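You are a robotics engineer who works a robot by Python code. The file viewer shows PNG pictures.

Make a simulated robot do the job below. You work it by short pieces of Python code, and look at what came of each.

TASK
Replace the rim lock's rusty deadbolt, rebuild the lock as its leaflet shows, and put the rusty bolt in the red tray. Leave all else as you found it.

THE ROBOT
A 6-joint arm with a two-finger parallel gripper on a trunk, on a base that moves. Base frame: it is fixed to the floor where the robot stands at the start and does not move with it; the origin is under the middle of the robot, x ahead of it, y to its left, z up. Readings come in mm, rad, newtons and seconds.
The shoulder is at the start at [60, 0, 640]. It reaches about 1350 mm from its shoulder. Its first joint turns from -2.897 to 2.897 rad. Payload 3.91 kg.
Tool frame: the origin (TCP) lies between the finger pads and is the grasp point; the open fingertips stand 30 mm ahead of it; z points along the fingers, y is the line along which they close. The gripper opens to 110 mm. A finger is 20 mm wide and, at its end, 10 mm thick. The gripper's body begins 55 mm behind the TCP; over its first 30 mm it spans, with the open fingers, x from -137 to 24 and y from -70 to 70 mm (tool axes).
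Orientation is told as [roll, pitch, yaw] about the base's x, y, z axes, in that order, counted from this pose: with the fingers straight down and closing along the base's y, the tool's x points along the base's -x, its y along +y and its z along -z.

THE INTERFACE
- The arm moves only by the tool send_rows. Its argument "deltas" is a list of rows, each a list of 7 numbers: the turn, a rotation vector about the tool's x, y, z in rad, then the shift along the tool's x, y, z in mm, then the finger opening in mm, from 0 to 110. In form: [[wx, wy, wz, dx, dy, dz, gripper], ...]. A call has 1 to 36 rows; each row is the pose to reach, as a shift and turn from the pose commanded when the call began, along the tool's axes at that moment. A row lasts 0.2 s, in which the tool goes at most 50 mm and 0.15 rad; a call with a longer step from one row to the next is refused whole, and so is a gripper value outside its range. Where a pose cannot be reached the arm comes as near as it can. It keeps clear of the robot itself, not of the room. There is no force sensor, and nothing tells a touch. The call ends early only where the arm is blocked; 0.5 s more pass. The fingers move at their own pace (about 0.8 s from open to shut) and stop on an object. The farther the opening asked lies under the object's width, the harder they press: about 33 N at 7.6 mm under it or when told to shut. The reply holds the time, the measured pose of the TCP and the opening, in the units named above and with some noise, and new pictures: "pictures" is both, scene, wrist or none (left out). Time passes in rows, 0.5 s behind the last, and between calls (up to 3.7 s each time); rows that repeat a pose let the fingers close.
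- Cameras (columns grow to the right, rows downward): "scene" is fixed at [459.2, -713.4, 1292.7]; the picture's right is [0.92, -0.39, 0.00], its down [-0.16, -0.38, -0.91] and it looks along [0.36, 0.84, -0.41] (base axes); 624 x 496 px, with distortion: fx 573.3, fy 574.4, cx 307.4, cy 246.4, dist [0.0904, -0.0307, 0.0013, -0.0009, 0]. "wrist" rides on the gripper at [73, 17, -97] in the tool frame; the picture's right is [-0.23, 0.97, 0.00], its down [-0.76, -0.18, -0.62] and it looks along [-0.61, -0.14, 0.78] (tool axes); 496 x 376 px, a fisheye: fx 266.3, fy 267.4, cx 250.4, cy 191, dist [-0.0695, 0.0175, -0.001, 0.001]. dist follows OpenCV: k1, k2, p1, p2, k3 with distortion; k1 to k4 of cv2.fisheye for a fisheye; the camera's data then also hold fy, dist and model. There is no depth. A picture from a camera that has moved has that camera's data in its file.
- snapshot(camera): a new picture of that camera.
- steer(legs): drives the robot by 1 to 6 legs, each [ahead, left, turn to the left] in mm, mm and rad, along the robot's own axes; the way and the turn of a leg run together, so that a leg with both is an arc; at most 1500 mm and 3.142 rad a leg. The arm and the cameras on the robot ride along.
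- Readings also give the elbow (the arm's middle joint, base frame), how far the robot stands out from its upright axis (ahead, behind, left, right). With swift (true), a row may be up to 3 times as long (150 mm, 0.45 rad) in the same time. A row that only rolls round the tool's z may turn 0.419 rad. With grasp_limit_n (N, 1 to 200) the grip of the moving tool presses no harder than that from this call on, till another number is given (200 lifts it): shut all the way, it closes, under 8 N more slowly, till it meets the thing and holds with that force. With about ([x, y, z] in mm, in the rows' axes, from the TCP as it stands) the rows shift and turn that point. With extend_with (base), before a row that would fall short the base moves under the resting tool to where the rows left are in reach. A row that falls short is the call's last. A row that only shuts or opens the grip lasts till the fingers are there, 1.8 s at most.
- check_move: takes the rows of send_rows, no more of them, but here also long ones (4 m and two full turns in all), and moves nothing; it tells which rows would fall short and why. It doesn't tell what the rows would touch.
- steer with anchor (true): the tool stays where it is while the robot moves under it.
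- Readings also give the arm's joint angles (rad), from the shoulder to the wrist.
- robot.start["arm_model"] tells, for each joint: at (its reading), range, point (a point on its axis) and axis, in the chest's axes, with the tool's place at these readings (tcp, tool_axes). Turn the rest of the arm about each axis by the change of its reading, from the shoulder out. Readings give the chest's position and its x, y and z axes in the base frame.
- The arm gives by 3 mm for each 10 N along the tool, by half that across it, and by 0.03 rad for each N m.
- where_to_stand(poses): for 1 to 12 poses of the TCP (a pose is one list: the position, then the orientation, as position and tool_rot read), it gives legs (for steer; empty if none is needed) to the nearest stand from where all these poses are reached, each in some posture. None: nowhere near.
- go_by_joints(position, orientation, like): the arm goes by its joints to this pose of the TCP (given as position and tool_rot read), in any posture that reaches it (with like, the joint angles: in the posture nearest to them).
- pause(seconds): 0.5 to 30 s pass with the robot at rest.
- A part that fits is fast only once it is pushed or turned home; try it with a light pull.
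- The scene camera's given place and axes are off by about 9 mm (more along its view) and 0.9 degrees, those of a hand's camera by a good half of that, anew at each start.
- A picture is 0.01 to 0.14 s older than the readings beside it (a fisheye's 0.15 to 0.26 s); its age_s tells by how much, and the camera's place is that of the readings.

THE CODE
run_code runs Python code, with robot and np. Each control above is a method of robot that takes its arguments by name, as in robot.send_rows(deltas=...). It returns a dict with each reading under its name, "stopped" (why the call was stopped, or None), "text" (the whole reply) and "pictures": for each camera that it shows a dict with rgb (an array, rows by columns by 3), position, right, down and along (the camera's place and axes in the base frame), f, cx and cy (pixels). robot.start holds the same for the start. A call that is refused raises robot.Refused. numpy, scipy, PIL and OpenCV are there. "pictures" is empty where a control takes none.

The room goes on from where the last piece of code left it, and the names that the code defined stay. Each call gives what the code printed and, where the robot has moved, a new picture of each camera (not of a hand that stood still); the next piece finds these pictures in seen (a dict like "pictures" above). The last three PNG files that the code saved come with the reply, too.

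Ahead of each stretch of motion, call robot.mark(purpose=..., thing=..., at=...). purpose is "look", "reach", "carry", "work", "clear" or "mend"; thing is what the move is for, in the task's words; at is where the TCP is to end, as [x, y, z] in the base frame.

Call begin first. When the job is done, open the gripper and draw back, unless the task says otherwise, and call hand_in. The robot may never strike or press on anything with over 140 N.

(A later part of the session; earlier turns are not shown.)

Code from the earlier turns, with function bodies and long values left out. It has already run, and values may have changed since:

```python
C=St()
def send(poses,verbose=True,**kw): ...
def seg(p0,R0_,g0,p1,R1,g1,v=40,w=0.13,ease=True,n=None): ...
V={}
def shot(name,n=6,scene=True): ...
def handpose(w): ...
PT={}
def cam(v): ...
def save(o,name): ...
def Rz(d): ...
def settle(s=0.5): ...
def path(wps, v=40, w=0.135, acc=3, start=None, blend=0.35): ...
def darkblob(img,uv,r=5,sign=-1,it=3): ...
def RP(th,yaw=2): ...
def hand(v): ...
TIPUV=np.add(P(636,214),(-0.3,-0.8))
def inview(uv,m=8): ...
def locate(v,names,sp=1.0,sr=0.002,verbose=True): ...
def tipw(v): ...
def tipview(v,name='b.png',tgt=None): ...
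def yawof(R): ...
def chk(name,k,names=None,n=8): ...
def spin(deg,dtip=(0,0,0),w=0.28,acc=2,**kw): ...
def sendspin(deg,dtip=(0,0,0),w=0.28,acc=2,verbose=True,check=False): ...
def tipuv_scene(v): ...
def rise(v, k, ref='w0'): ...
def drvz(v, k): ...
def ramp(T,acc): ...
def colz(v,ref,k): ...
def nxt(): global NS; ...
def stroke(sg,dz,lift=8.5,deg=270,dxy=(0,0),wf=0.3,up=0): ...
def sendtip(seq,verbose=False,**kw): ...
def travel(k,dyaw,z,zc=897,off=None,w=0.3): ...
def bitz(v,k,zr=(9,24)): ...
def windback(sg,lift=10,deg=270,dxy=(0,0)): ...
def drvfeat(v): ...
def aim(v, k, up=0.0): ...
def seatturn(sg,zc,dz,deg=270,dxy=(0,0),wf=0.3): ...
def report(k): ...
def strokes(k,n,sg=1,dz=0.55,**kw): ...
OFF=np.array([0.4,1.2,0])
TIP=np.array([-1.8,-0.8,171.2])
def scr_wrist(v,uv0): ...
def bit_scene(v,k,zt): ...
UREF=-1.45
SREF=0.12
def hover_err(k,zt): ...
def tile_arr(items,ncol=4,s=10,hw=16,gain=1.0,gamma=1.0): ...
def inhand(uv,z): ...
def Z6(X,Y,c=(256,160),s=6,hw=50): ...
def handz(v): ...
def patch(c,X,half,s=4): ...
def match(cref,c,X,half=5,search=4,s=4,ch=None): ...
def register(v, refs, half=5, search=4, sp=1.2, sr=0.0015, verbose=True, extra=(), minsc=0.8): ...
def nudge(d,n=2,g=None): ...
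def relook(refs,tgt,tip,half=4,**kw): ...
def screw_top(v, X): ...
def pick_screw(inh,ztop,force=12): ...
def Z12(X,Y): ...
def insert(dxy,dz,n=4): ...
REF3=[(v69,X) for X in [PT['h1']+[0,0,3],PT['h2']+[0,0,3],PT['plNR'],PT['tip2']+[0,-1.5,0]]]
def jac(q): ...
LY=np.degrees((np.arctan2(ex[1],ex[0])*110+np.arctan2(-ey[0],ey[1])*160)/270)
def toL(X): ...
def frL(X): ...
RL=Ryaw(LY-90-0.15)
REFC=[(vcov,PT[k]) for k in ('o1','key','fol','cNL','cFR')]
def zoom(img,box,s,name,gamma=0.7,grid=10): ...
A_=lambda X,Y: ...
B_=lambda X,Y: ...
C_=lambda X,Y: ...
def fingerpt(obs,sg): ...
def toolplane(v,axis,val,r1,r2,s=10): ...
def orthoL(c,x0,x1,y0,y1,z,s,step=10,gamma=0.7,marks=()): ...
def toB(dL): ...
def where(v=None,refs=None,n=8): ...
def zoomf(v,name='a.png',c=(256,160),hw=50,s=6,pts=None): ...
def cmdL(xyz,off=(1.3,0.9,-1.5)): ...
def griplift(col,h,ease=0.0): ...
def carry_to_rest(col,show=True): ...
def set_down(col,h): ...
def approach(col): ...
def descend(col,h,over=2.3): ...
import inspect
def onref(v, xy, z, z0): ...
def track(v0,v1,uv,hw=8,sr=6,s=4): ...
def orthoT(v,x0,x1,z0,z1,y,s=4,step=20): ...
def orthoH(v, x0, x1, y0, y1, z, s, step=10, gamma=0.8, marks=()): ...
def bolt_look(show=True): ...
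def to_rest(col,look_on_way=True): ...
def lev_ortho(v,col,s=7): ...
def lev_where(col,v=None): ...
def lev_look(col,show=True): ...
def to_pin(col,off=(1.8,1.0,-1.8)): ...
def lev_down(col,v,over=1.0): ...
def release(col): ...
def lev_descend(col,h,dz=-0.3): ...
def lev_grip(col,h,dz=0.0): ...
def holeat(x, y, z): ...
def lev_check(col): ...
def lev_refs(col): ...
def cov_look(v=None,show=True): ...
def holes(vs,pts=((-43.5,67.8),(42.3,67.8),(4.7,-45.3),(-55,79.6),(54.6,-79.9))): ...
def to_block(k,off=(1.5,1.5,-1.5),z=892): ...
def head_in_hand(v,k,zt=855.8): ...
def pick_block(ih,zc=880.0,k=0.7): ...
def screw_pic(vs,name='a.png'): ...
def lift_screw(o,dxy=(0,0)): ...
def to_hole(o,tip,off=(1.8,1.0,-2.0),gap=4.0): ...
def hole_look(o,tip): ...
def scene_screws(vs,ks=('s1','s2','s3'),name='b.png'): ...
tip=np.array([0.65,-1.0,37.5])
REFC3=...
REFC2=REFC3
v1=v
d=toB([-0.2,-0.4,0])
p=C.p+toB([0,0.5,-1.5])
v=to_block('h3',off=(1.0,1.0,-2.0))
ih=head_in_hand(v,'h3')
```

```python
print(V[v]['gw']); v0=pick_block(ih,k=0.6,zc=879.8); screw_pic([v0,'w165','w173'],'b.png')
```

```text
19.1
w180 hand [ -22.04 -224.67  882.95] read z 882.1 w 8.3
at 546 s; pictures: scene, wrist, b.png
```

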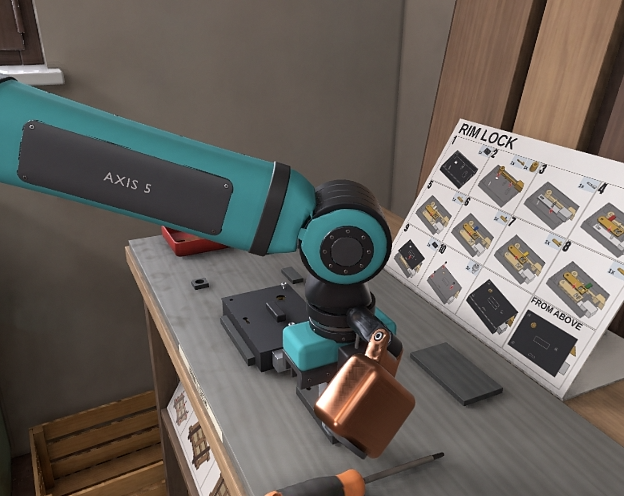

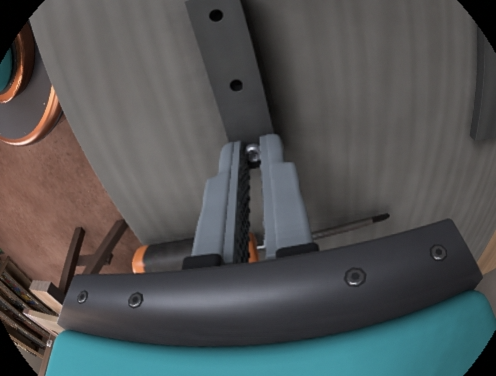

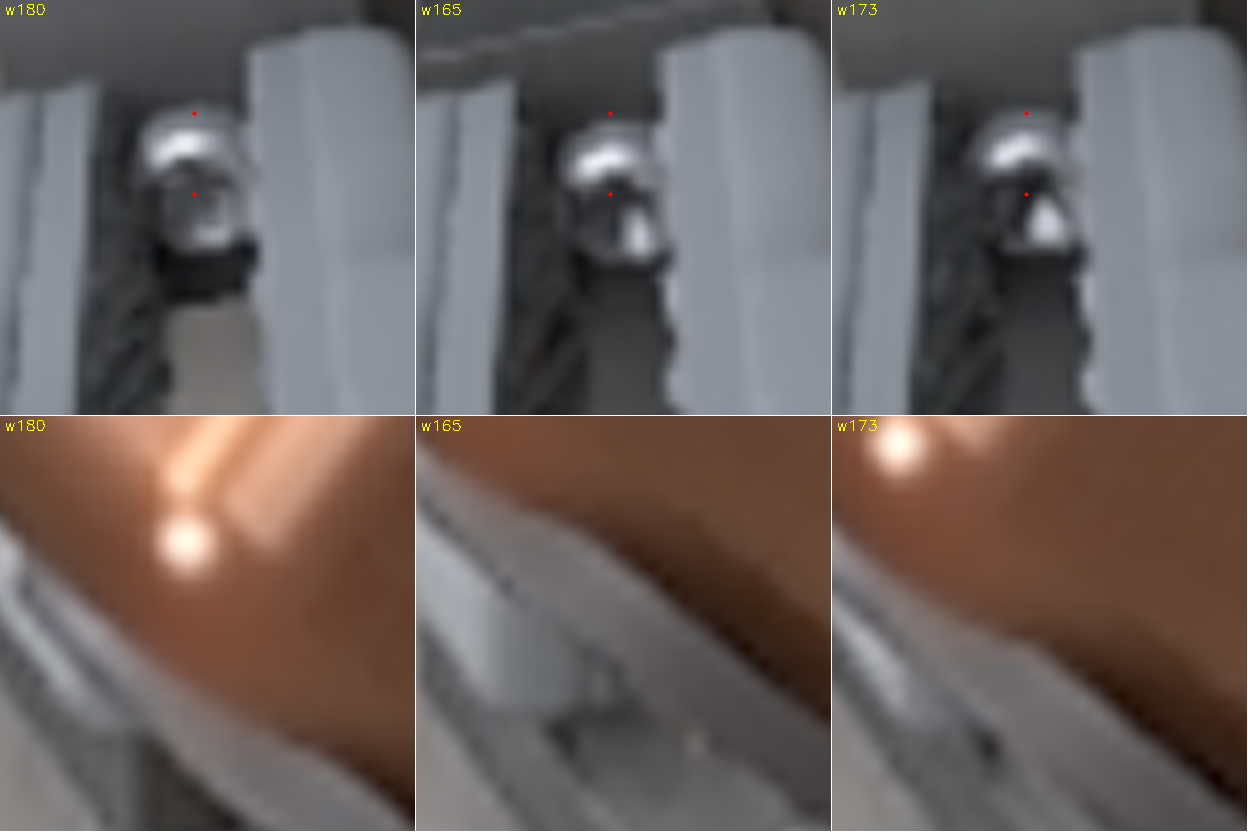

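```python
v=lift_screw('o1',(0.4,0.0)); screw_pic([v0,v,'w174'])
```

```text
w181 hand [ -20.59 -222.38  897.46] w 8.4
at 548 s; pictures: scene, wrist, a.png
```

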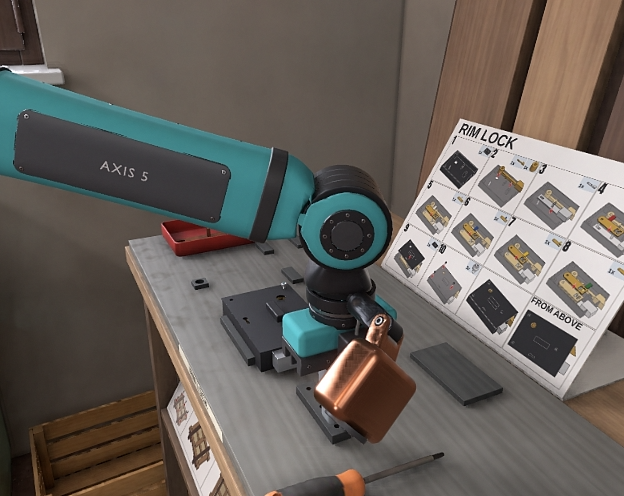

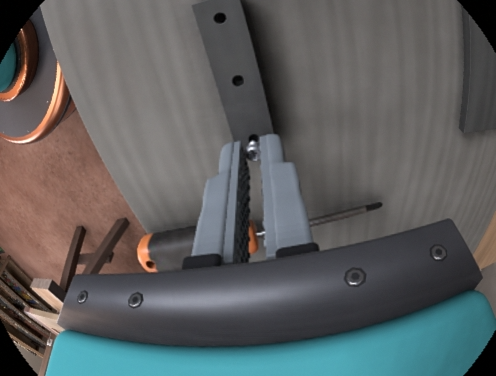

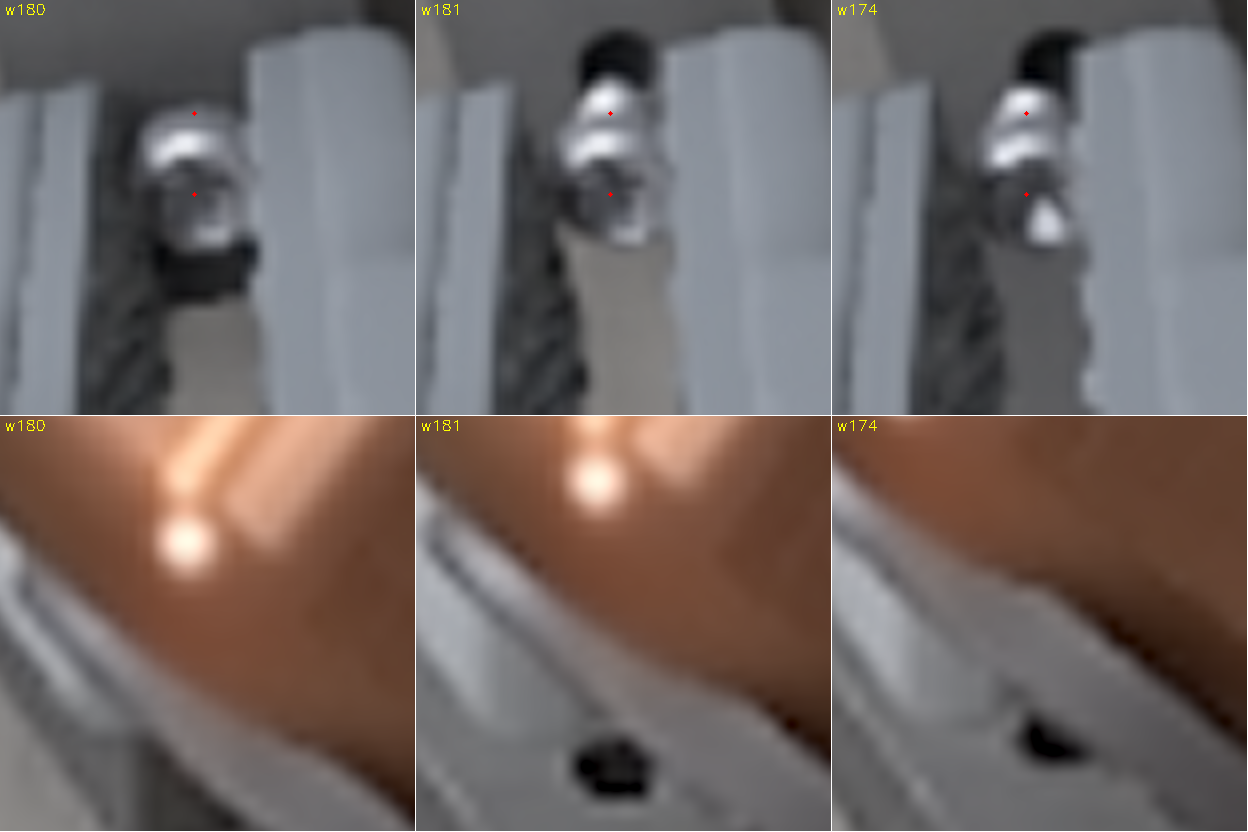

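```python
REFC2=REFC3[1:]+[REFC[2],REFC[3]]
tip=np.array([1.0,-1.1,37.5]); v,e=to_hole('o1',tip,off=(1.0,2.5,-1.0),gap=4.5)
```

```text
register w182 [ 2.9  -0.84 -0.52] [0.56 0.98 0.85] {0: [-0.2, 0.0], 5: [1.2, 1.1], 7: [-1.1, -1.3], 8: [-1.0, 0.0], 9: [0.1, 0.0], 10: [0.8, -0.3]} hand [665.54  30.83 913.95] -cmd [ 0.25 -2.62  1.94]
w182 hole - tip (L) [-1.23  0.14 -5.45] read z 914.1 cmd z 912.0069443567847 w 8.4
at 552 s; pictures: scene, wrist, a.png
```

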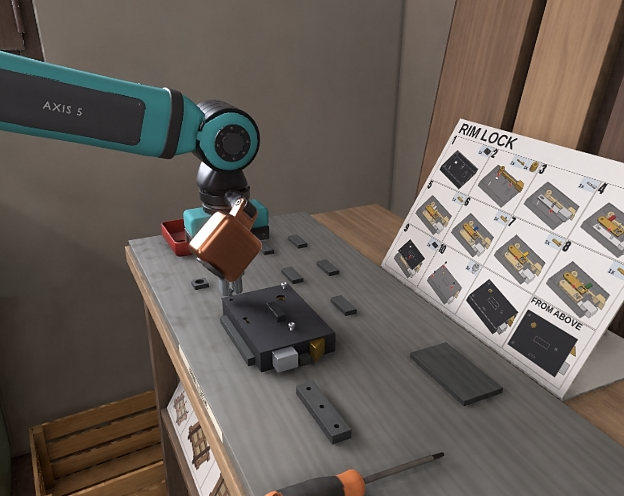

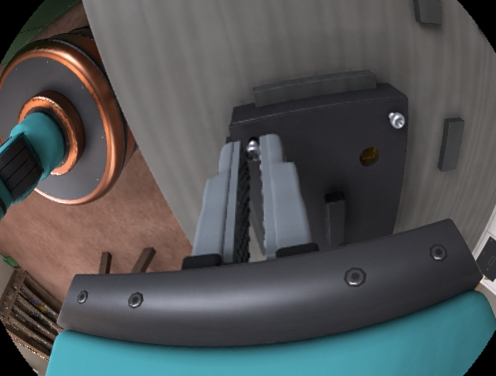

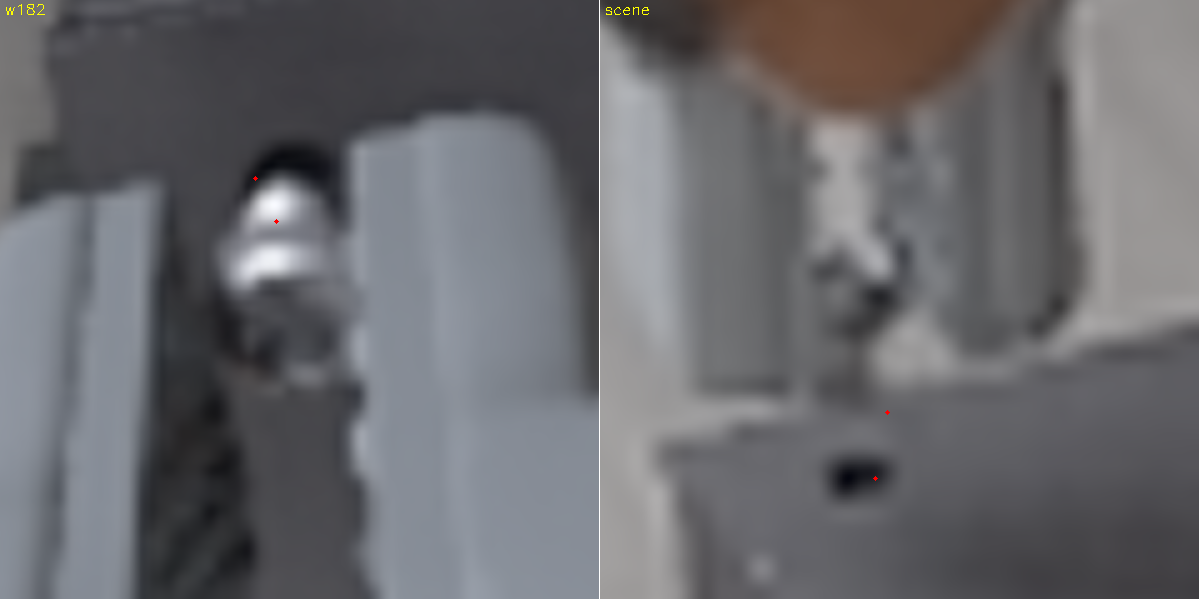

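```python
uvh=np.array([254+(293-300)/10,152+(187-300)/10]); uf=darkblob(V[v]['f32'][...,0]-V[v]['f32'][...,2],(370,156),r=12,sign=1)
print(uf)
register(v,[('w66',PT['fol']),('w66',PT['cNL']),('w66',PT['cFL']),('w66',PT['gA']),('w66',PT['gD'])],half=5,extra=[(PT['o1'],uvh)],minsc=0.7); hp,hR=hand(v); e=(PT['o1']-(hp+hR@tip))@Rz(LY); print(e,handpose(V[v])[0],V[v]['read'][0])
save(np.hstack([orthoL(cam(x),-70,75,-10,110,871,5,gamma=0.5,marks=[(42.4,68.1),(-43.4,67.8),(54.9,79.9),(-55,79.6),(26.6,42.1)]) for x in ('w66',v)]),'a.png')
```

```text
(369.17890776462644, 155.00671727359088)
register w182 [0.89 0.18 0.22] [-0.23  0.24  0.78] {'x': [-0.0, -0.6], 0: [-0.3, 0.1], 1: [0.1, 0.5], 2: [-0.1, -0.2], 4: [0.6, 0.2]} hand [663.53  31.85 914.69] -cmd [-1.76 -1.6   2.68]
[ 0.72 -0.93 -6.18] [662.64  31.67 914.47] [662.3  33.3 914.1]
at 552 s; pictures: a.png
```

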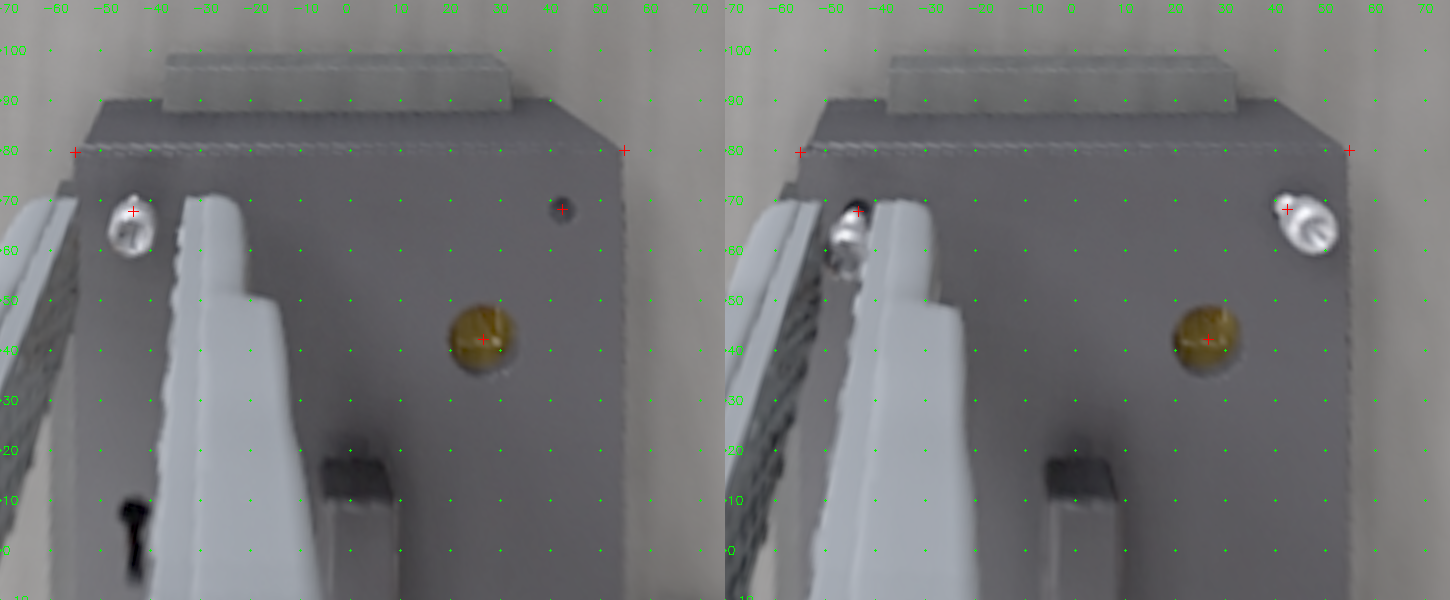

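```python
REFC2=[(v,PT[k]) for k in ('fol','cNL','cFL','gA','gD')]+[(v,onref(v,xy,853,871)) for xy in ((-37,98),(30,98))]
nudge(toB([0.3,-0.4,-4.5]),n=3); v,e=hole_look('o1',tip)
```

```text
register w183 [0.9  0.37 0.57] [0.11 0.08 0.82] {0: [0.5, -0.3], 1: [-0.1, -0.0], 2: [0.1, 0.1], 3: [-0.2, -0.0], 4: [0.2, -0.2], 5: [-0.2, 0.3], 6: [-0.0, 0.1]} hand [663.82  31.97 909.2 ] -cmd [-1.79 -1.09  1.7 ]
w183 hole - tip (L) [ 0.42 -1.02 -0.69] read z 908.7 cmd z 907.5069443567847 w 8.4
at 554 s; pictures: scene, wrist, a.png
```

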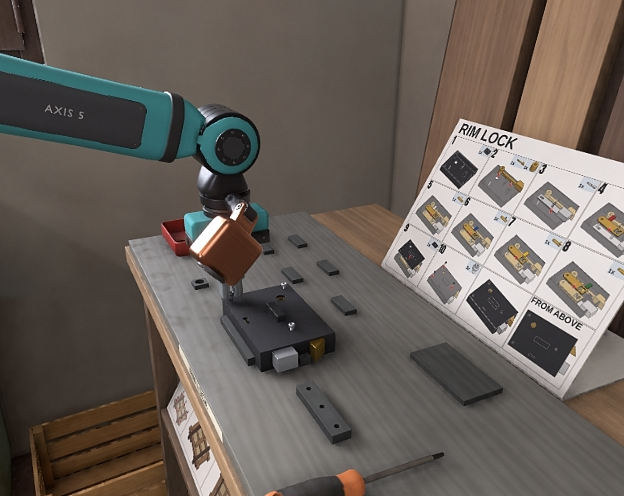

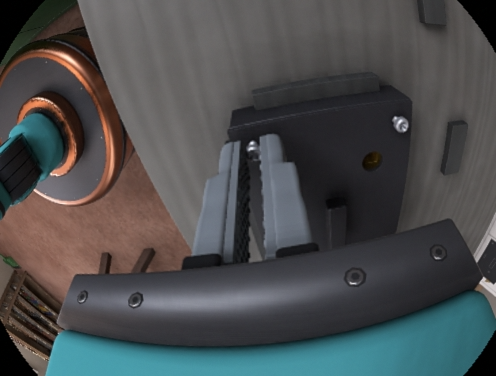

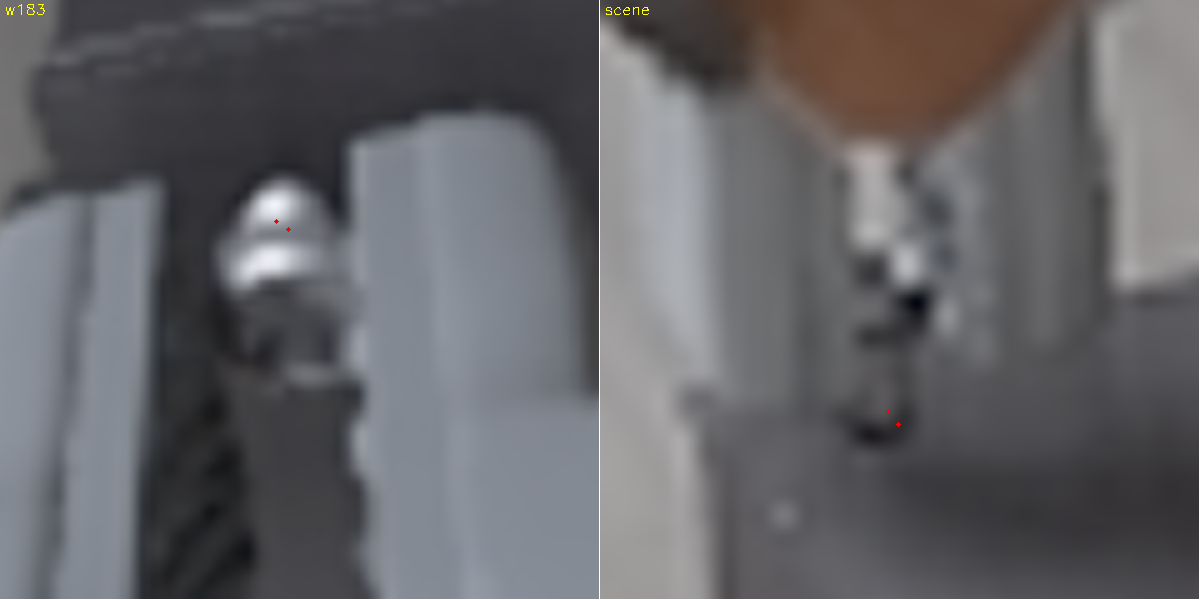

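```python
nudge(toB([0.1,-0.7,0]),n=2); v,e=hole_look('o1',tip)
```

```text
register w184 [1.13 0.33 0.13] [-0.03 -0.24 -0.14] {0: [0.1, -0.1], 1: [0.2, -0.3], 2: [-0.1, 0.0], 3: [-0.3, -0.0], 4: [0.1, 0.1], 5: [-0.4, 0.3], 6: [0.2, -0.0]} hand [664.65  30.53 909.25] -cmd [-1.08 -1.83  1.75]
w184 hole - tip (L) [-0.38  0.45 -0.75] read z 908.4 cmd z 907.5069443567847 w 8.4
at 555 s; pictures: scene, wrist, a.png
```

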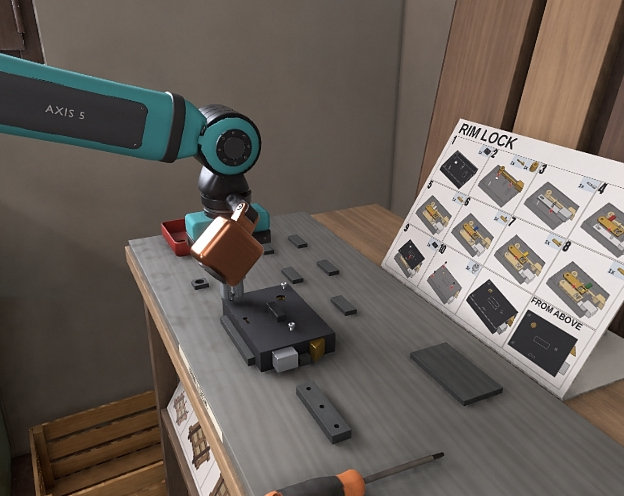

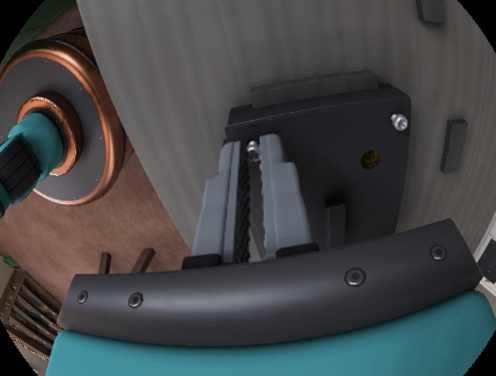

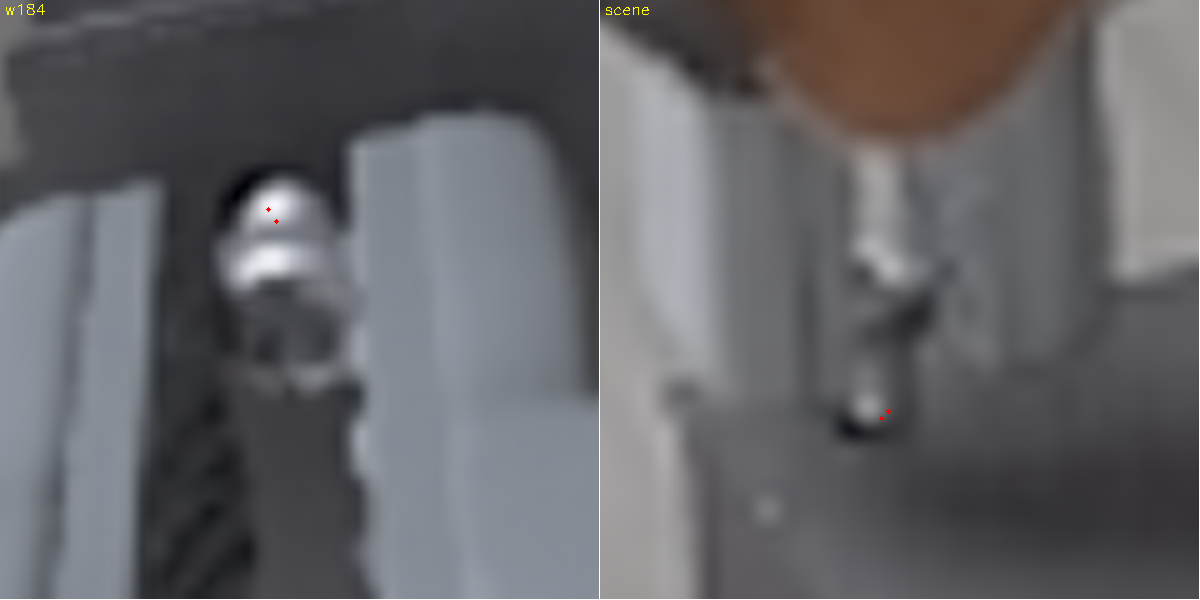

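```python
v1=v; d=toB([-0.45,0.1,0]); insert(d[:2],-4.3,n=4); v,e=hole_look('o1',tip); screw_pic([v1,v,'w177'],'b.png')
```

```text
register w185 [-0.17  0.81 -0.13] [0.05 0.4  1.59] {0: [0.5, -0.2], 1: [0.1, -0.0], 2: [0.2, 0.1], 3: [-0.2, -0.1], 4: [0.3, -0.0], 5: [-0.6, 0.4], 6: [-0.3, -0.0]} hand [664.56  31.43 905.68] -cmd [-0.71 -1.01  2.48]
w185 hole - tip (L) [-0.29 -0.46  2.82] read z 906.2 cmd z 903.2069443567848 w 8.3
at 556 s; pictures: scene, wrist, a.png, b.png
```

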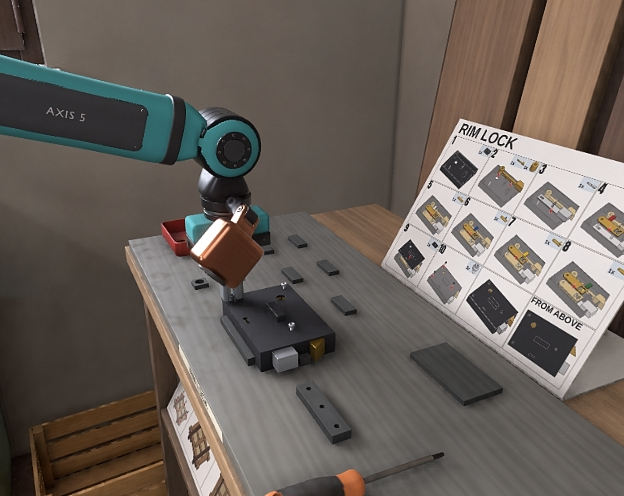

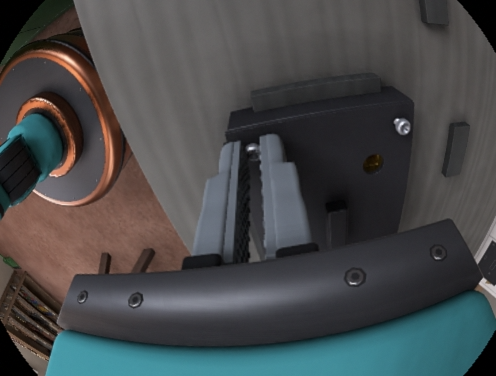

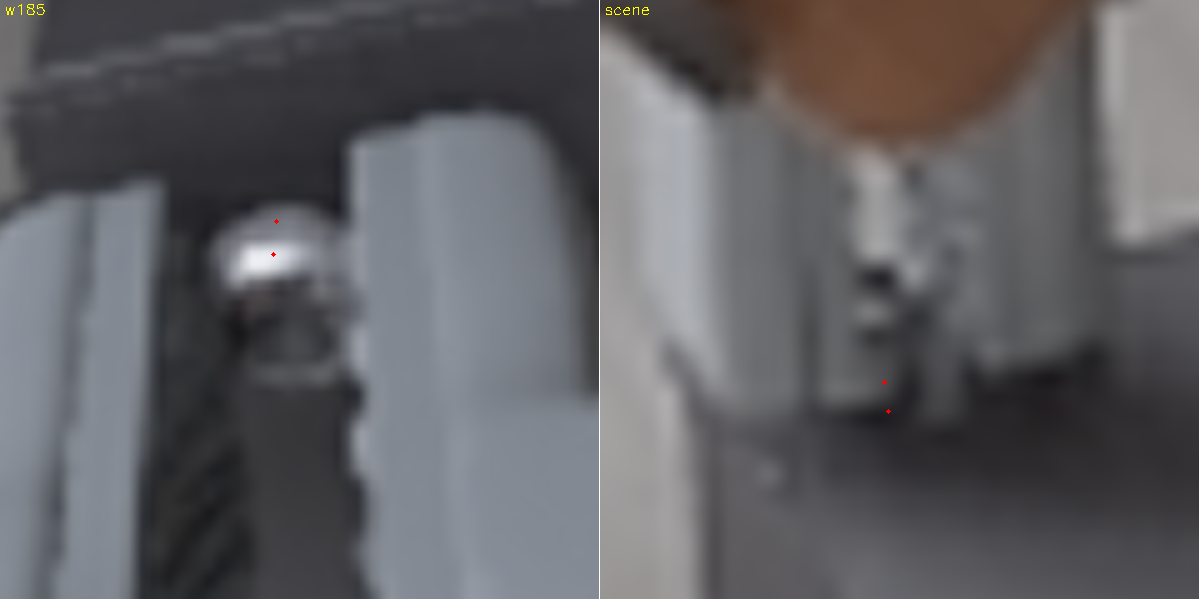

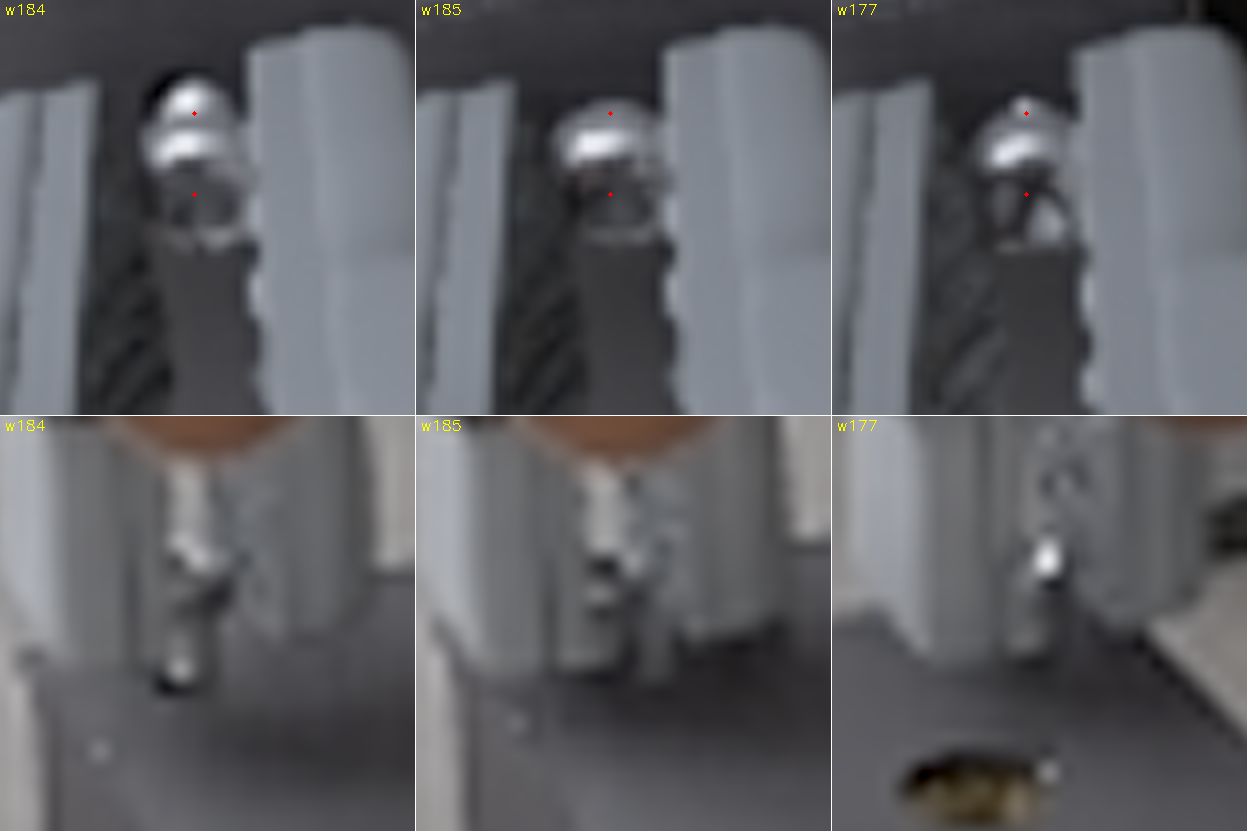

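```python
p=C.p+toB([-0.1,-0.1,-0.8]); send([(p,RL,0),(p,RL,0)],verbose=False)
robot.mark(purpose='clear',thing='cover screw',at=(p+[0,0,20]).round().tolist())
send([(p+[0,0,0.5],RL,17)],verbose=False); v=nxt(); settle(); shot(v,8); register(v,REFC2,half=5,verbose=False); vs1=v
ih=head_in_hand(v,'o1',878.3); scene_screws(('w49',v))
```

```text
w186 hand [-42.58  66.67 904.24] head L [-42.81  67.86 878.3 ] in hand [ 1.18 -0.19 25.94] wd 16.5 read z 903.6 cmd z 902.9069443567848
at 558 s; pictures: scene, wrist, a.png, b.png
```

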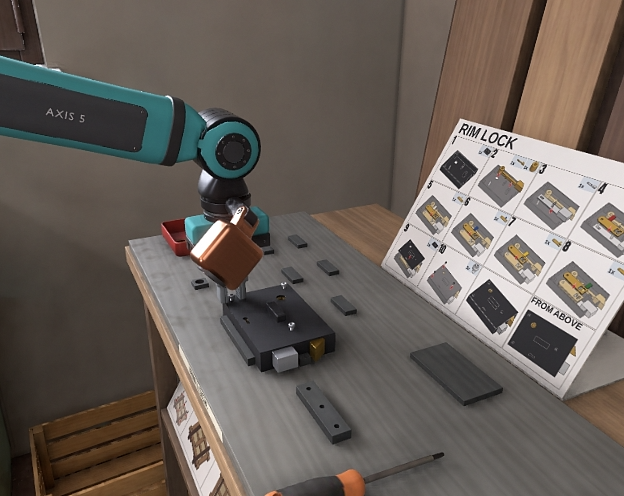

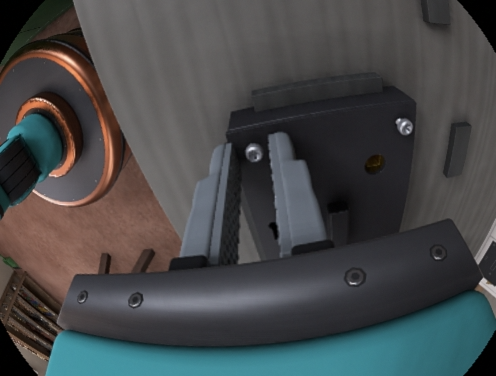

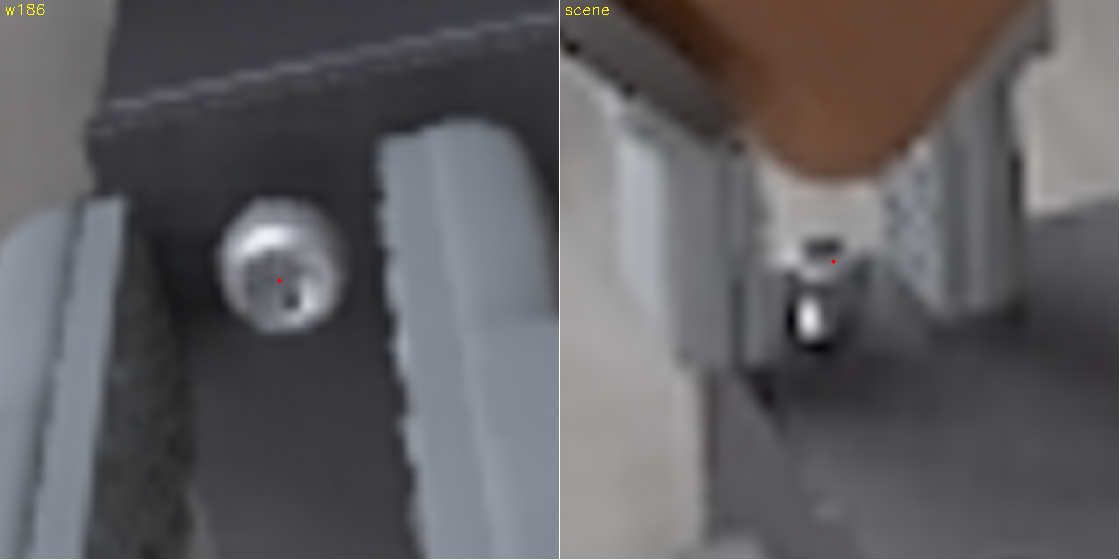

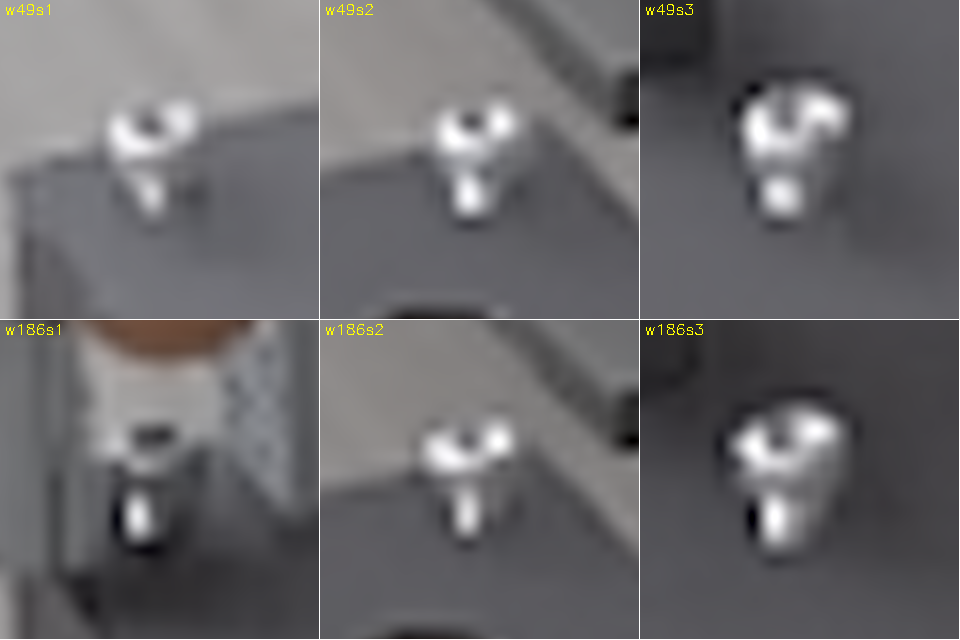

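```python
for k in ['w%d'%i for i in range(3,50)]:
    w=V[k]; R_=w['cmd'][1]; print(k,'cmd',w['cmd'][0].round(1),'read',w['read'][0].round(1),'zax',R_[:,2].round(2),'yaw',round(yawof(R_)),'w',w['gw'],'q7',round(w['q'][6],2))
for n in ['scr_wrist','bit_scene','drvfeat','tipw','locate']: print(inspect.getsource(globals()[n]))
print(OFF,TIP,UREF,SREF,TIPUV)
save(tile_arr([(V[x]['f32'],(256,150),x) for x in ('w8','w9','w48','w49')],s=1.8,hw=110),'a.png')
```

```text
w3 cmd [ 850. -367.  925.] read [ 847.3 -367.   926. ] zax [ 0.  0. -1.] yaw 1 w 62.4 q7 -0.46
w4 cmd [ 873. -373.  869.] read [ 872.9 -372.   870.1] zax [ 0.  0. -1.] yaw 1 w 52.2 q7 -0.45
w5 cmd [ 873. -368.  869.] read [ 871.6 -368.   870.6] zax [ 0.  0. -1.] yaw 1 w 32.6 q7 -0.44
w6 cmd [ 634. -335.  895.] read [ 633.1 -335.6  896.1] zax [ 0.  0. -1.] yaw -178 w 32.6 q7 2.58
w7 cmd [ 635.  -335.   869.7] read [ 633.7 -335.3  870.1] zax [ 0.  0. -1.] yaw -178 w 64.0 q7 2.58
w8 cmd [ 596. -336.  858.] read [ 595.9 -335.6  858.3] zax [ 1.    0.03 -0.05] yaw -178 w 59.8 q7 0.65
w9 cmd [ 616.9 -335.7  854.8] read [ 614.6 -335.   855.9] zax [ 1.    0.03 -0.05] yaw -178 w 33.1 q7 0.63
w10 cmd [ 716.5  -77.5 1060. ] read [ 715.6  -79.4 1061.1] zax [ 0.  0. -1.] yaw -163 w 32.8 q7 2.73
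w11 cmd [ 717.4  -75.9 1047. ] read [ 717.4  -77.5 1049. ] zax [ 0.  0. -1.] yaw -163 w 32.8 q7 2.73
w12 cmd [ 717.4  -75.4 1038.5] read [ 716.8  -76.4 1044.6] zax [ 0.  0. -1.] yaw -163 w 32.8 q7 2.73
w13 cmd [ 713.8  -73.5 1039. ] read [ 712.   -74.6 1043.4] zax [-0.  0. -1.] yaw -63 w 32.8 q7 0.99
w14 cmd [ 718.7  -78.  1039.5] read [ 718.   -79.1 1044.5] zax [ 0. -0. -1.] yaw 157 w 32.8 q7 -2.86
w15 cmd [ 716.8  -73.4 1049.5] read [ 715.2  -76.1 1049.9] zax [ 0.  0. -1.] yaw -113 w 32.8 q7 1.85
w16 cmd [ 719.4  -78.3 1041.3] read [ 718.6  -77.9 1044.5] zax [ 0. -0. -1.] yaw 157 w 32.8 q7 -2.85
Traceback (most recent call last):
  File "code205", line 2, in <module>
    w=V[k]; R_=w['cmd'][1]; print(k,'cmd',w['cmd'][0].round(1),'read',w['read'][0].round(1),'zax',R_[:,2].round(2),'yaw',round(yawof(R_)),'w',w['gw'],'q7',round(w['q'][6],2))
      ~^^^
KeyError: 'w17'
at 558 s; pictures: none, as the robot has not moved
```

```python
for k in ['w%d'%i for i in range(18,50)]:
    if k not in V: continue
    w=V[k]; R_=w['cmd'][1]; print(k,'cmd',w['cmd'][0].round(1),'read',w['read'][0].round(1),'yaw',round(yawof(R_)),'w',w['gw'],'q7',round(w['q'][6],2))
print(OFF,TIP,UREF,SREF,TIPUV)
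save(tile_arr([(V[x]['f32'],(256,150),x) for x in ('w8','w9','w48','w49')],s=1.8,hw=110),'a.png')
```

```text
w18 cmd [ 719.4  -78.3 1042. ] read [ 718.7  -79.8 1045.9] yaw 157 w 32.8 q7 -2.86
w19 cmd [ 719.4  -78.3 1042.8] read [ 717.8  -78.5 1045.1] yaw 157 w 32.8 q7 -2.86
w20 cmd [ 719.4  -78.3 1043.1] read [ 719.5  -78.2 1045.6] yaw 157 w 32.8 q7 -2.86
w21 cmd [ 719.4  -78.3 1043.4] read [ 717.9  -79.4 1048.2] yaw 157 w 32.8 q7 -2.86
w22 cmd [ 719.4  -78.3 1054.4] read [ 719.   -79.2 1055.7] yaw 157 w 32.8 q7 -2.86
w23 cmd [ 719.4  -78.3 1044. ] read [ 719.1  -80.1 1047.8] yaw 157 w 32.8 q7 -2.86
w24 cmd [ 719.4  -78.3 1044.5] read [ 719.3  -78.1 1047.4] yaw 157 w 32.8 q7 -2.86
w25 cmd [ 753.2   39.4 1049.7] read [ 751.4   37.6 1051.2] yaw -163 w 32.8 q7 2.89
w26 cmd [ 755.2   39.6 1039.7] read [ 754.1   38.  1044.1] yaw -163 w 32.8 q7 2.9
w27 cmd [ 754.6   38.  1040.3] read [ 754.4   37.3 1042.9] yaw 167 w 32.8 q7 -2.86
w28 cmd [ 754.6   38.  1040.8] read [ 755.3   36.8 1045.2] yaw 167 w 32.8 q7 -2.86
w29 cmd [ 754.6   38.  1041.3] read [ 754.4   37.1 1048.5] yaw 167 w 32.8 q7 -2.86
w30 cmd [ 752.1   43.8 1051.8] read [ 752.4   42.8 1052.3] yaw -103 w 32.8 q7 1.86
w31 cmd [ 750.    38.2 1048.3] read [ 750.3   37.7 1048.3] yaw -103 w 32.8 q7 1.85
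w32 cmd [ 750.4   36.  1041.8] read [ 750.8   35.2 1045. ] yaw 167 w 32.8 q7 -2.86
w33 cmd [ 750.4   36.  1042.4] read [ 750.4   35.8 1046. ] yaw 167 w 32.8 q7 -2.87
w34 cmd [ 750.8   36.3 1042.9] read [ 750.9   35.3 1046.9] yaw 167 w 32.7 q7 -2.86
w35 cmd [ 750.8   36.3 1043.2] read [ 749.7   35.3 1047.5] yaw 167 w 32.7 q7 -2.87
w36 cmd [ 665.6   34.  1047.7] read [ 664.8   34.3 1049.6] yaw -163 w 32.7 q7 2.9
w37 cmd [ 665.5   33.6 1040. ] read [ 665.5   32.8 1043. ] yaw 167 w 32.7 q7 -2.86
w38 cmd [ 665.5   33.6 1040.6] read [ 663.8   33.  1043.9] yaw 167 w 32.7 q7 -2.86
w39 cmd [ 665.5   33.6 1041.1] read [ 665.4   32.9 1044.2] yaw 167 w 32.7 q7 -2.86
w40 cmd [ 665.5   33.6 1041.6] read [ 664.2   34.5 1047.8] yaw 167 w 32.7 q7 -2.86
w41 cmd [ 665.9   34.5 1051.6] read [ 665.    32.3 1051.5] yaw -163 w 32.7 q7 2.89
w42 cmd [ 666.1   34.2 1042.5] read [ 664.9   32.  1045.9] yaw 167 w 32.7 q7 -2.86
w43 cmd [ 666.5   35.1 1052. ] read [ 664.3   34.8 1053.6] yaw -163 w 32.7 q7 2.9
w44 cmd [ 666.3   33.7 1043.1] read [ 667.8   32.6 1046.6] yaw 167 w 32.7 q7 -2.86
w45 cmd [ 666.7   34.6 1052.6] read [ 664.3   33.  1052.2] yaw -163 w 32.7 q7 2.9
w46 cmd [ 667.3   34.2 1043.4] read [ 665.7   33.6 1047.5] yaw 167 w 32.7 q7 -2.86
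w47 cmd [ 667.7   35.1 1054.4] read [ 666.4   35.6 1056.1] yaw -163 w 32.7 q7 2.9
w48 cmd [ 615.9 -335.7  863.8] read [ 615.  -337.8  864.8] yaw -178 w 32.7 q7 0.65
w49 cmd [ 616.9 -335.7  855.1] read [ 617.  -337.6  855.7] yaw -178 w 53.6 q7 0.63
[0.4 1.2 0. ] [ -1.8  -0.8 171.2] -1.45 0.12 [253.8  84.5]
at 558 s; pictures: a.png
```

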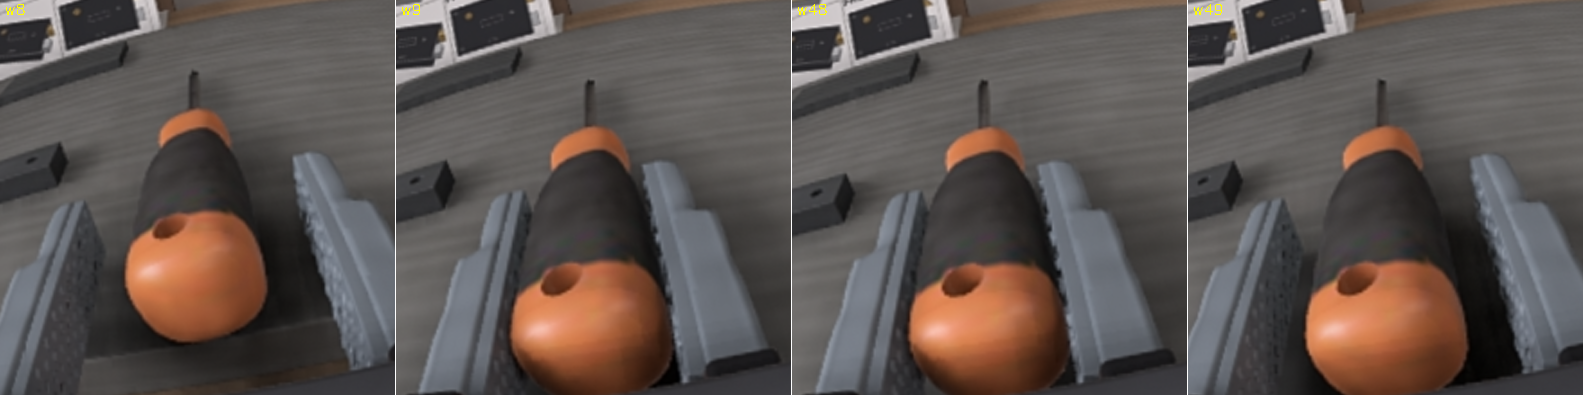

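```python
robot.mark(purpose='reach',thing='screwdriver',at=[617,-336,855])
p=C.p.copy()
rows=path([(p+[0,0,20],RL,17),((668,-20,938),RP(1,91),24),((668,-120,945),RP(8,80),36),((640,-250,945),RP(42,35),54),((606,-336,900),RP(80),58),((596,-336,858),RP(87),58)],v=42,w=0.135,acc=2.5)
print(len(rows)); send(rows,verbose=False); v=nxt(); settle(); shot(v,8); print(v,V[v]['read'][0],V[v]['gw'],V[v]['q'])
save(tile_arr([(V[x]['f32'],(256,150),x) for x in ('w8',v)],s=3,hw=110),'a.png'); scene_screws(('w49',v))
for uv in ((254,80),(240,166),(255,104)): print(track('w8',v,uv))
```

```text
22
w187 [ 595.8 -336.7  859.5] 58.3 [0.808, 0.024, 0.0, 2.344, 2.103, 1.049, 0.646]
[0.75 1.5  0.97]
[3.75 0.   0.99]
[1.5  1.   0.99]
at 564 s; pictures: scene, wrist, a.png, b.png
```

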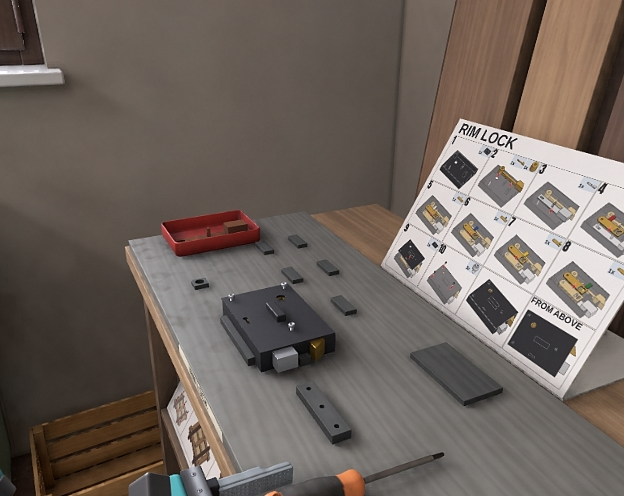

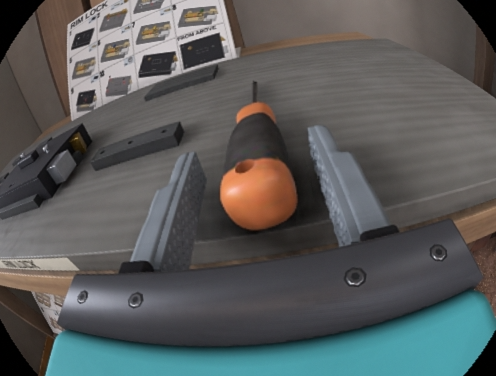

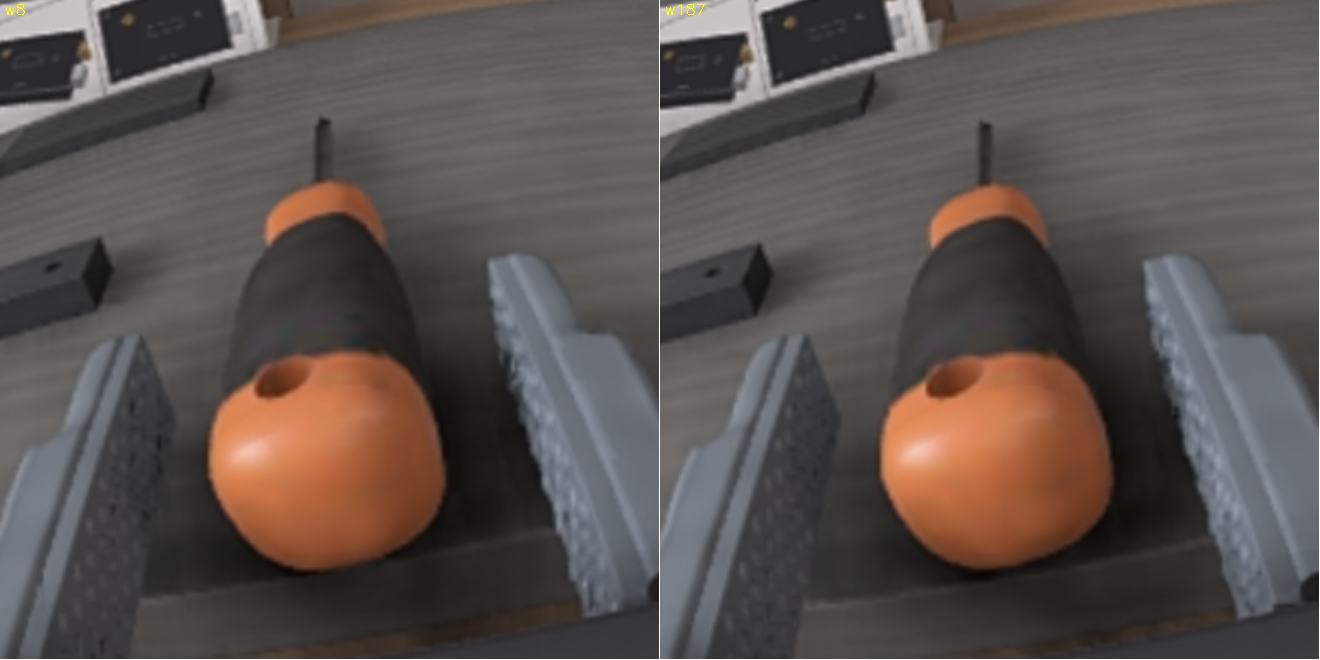

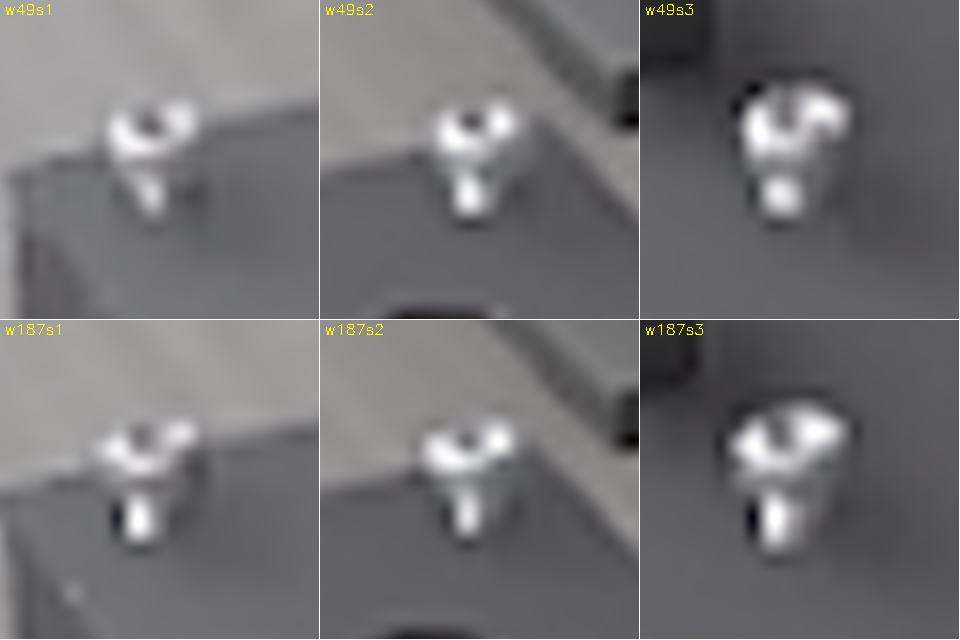

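```python
tg=np.array([616.85,-337.2,854.8]); send(seg(C.p,C.R,C.g,tg,RP(87),46,n=4)+[(tg,RP(87),0)],grasp_limit_n=200,verbose=False)
v=nxt(); settle(); shot(v,8); vsd2=v; print(v,V[v]['read'][0],V[v]['gw'],drvfeat(v),drvfeat('w9'),drvfeat('w48'))
for uv in ((254,84),(238,196),(255,112)): print(track('w9',v,uv),track('w48',v,uv))
save(tile_arr([(V[x]['f32'],(256,150),x) for x in ('w9',v)],s=3,hw=110),'a.png')
```

```text
w188 [ 616.7 -338.9  856.1] 33.1 (np.float64(112.35133743286133), np.float64(0.7933670282363892), np.float32(183.90388)) (np.float64(113.15967985987663), np.float64(2.7272902131080627), np.float32(185.60426)) (np.float64(113.66187605261803), np.float64(1.9274120926856995), np.float32(187.13641))
[-3.25 -0.25  0.98] [-1.75 -0.75  0.92]
[ 1.   -1.25  0.99] [-1.75 -2.25  0.94]
[-2.5  -0.75  0.99] [-1.25 -1.5   0.99]
at 567 s; pictures: scene, wrist, a.png
```

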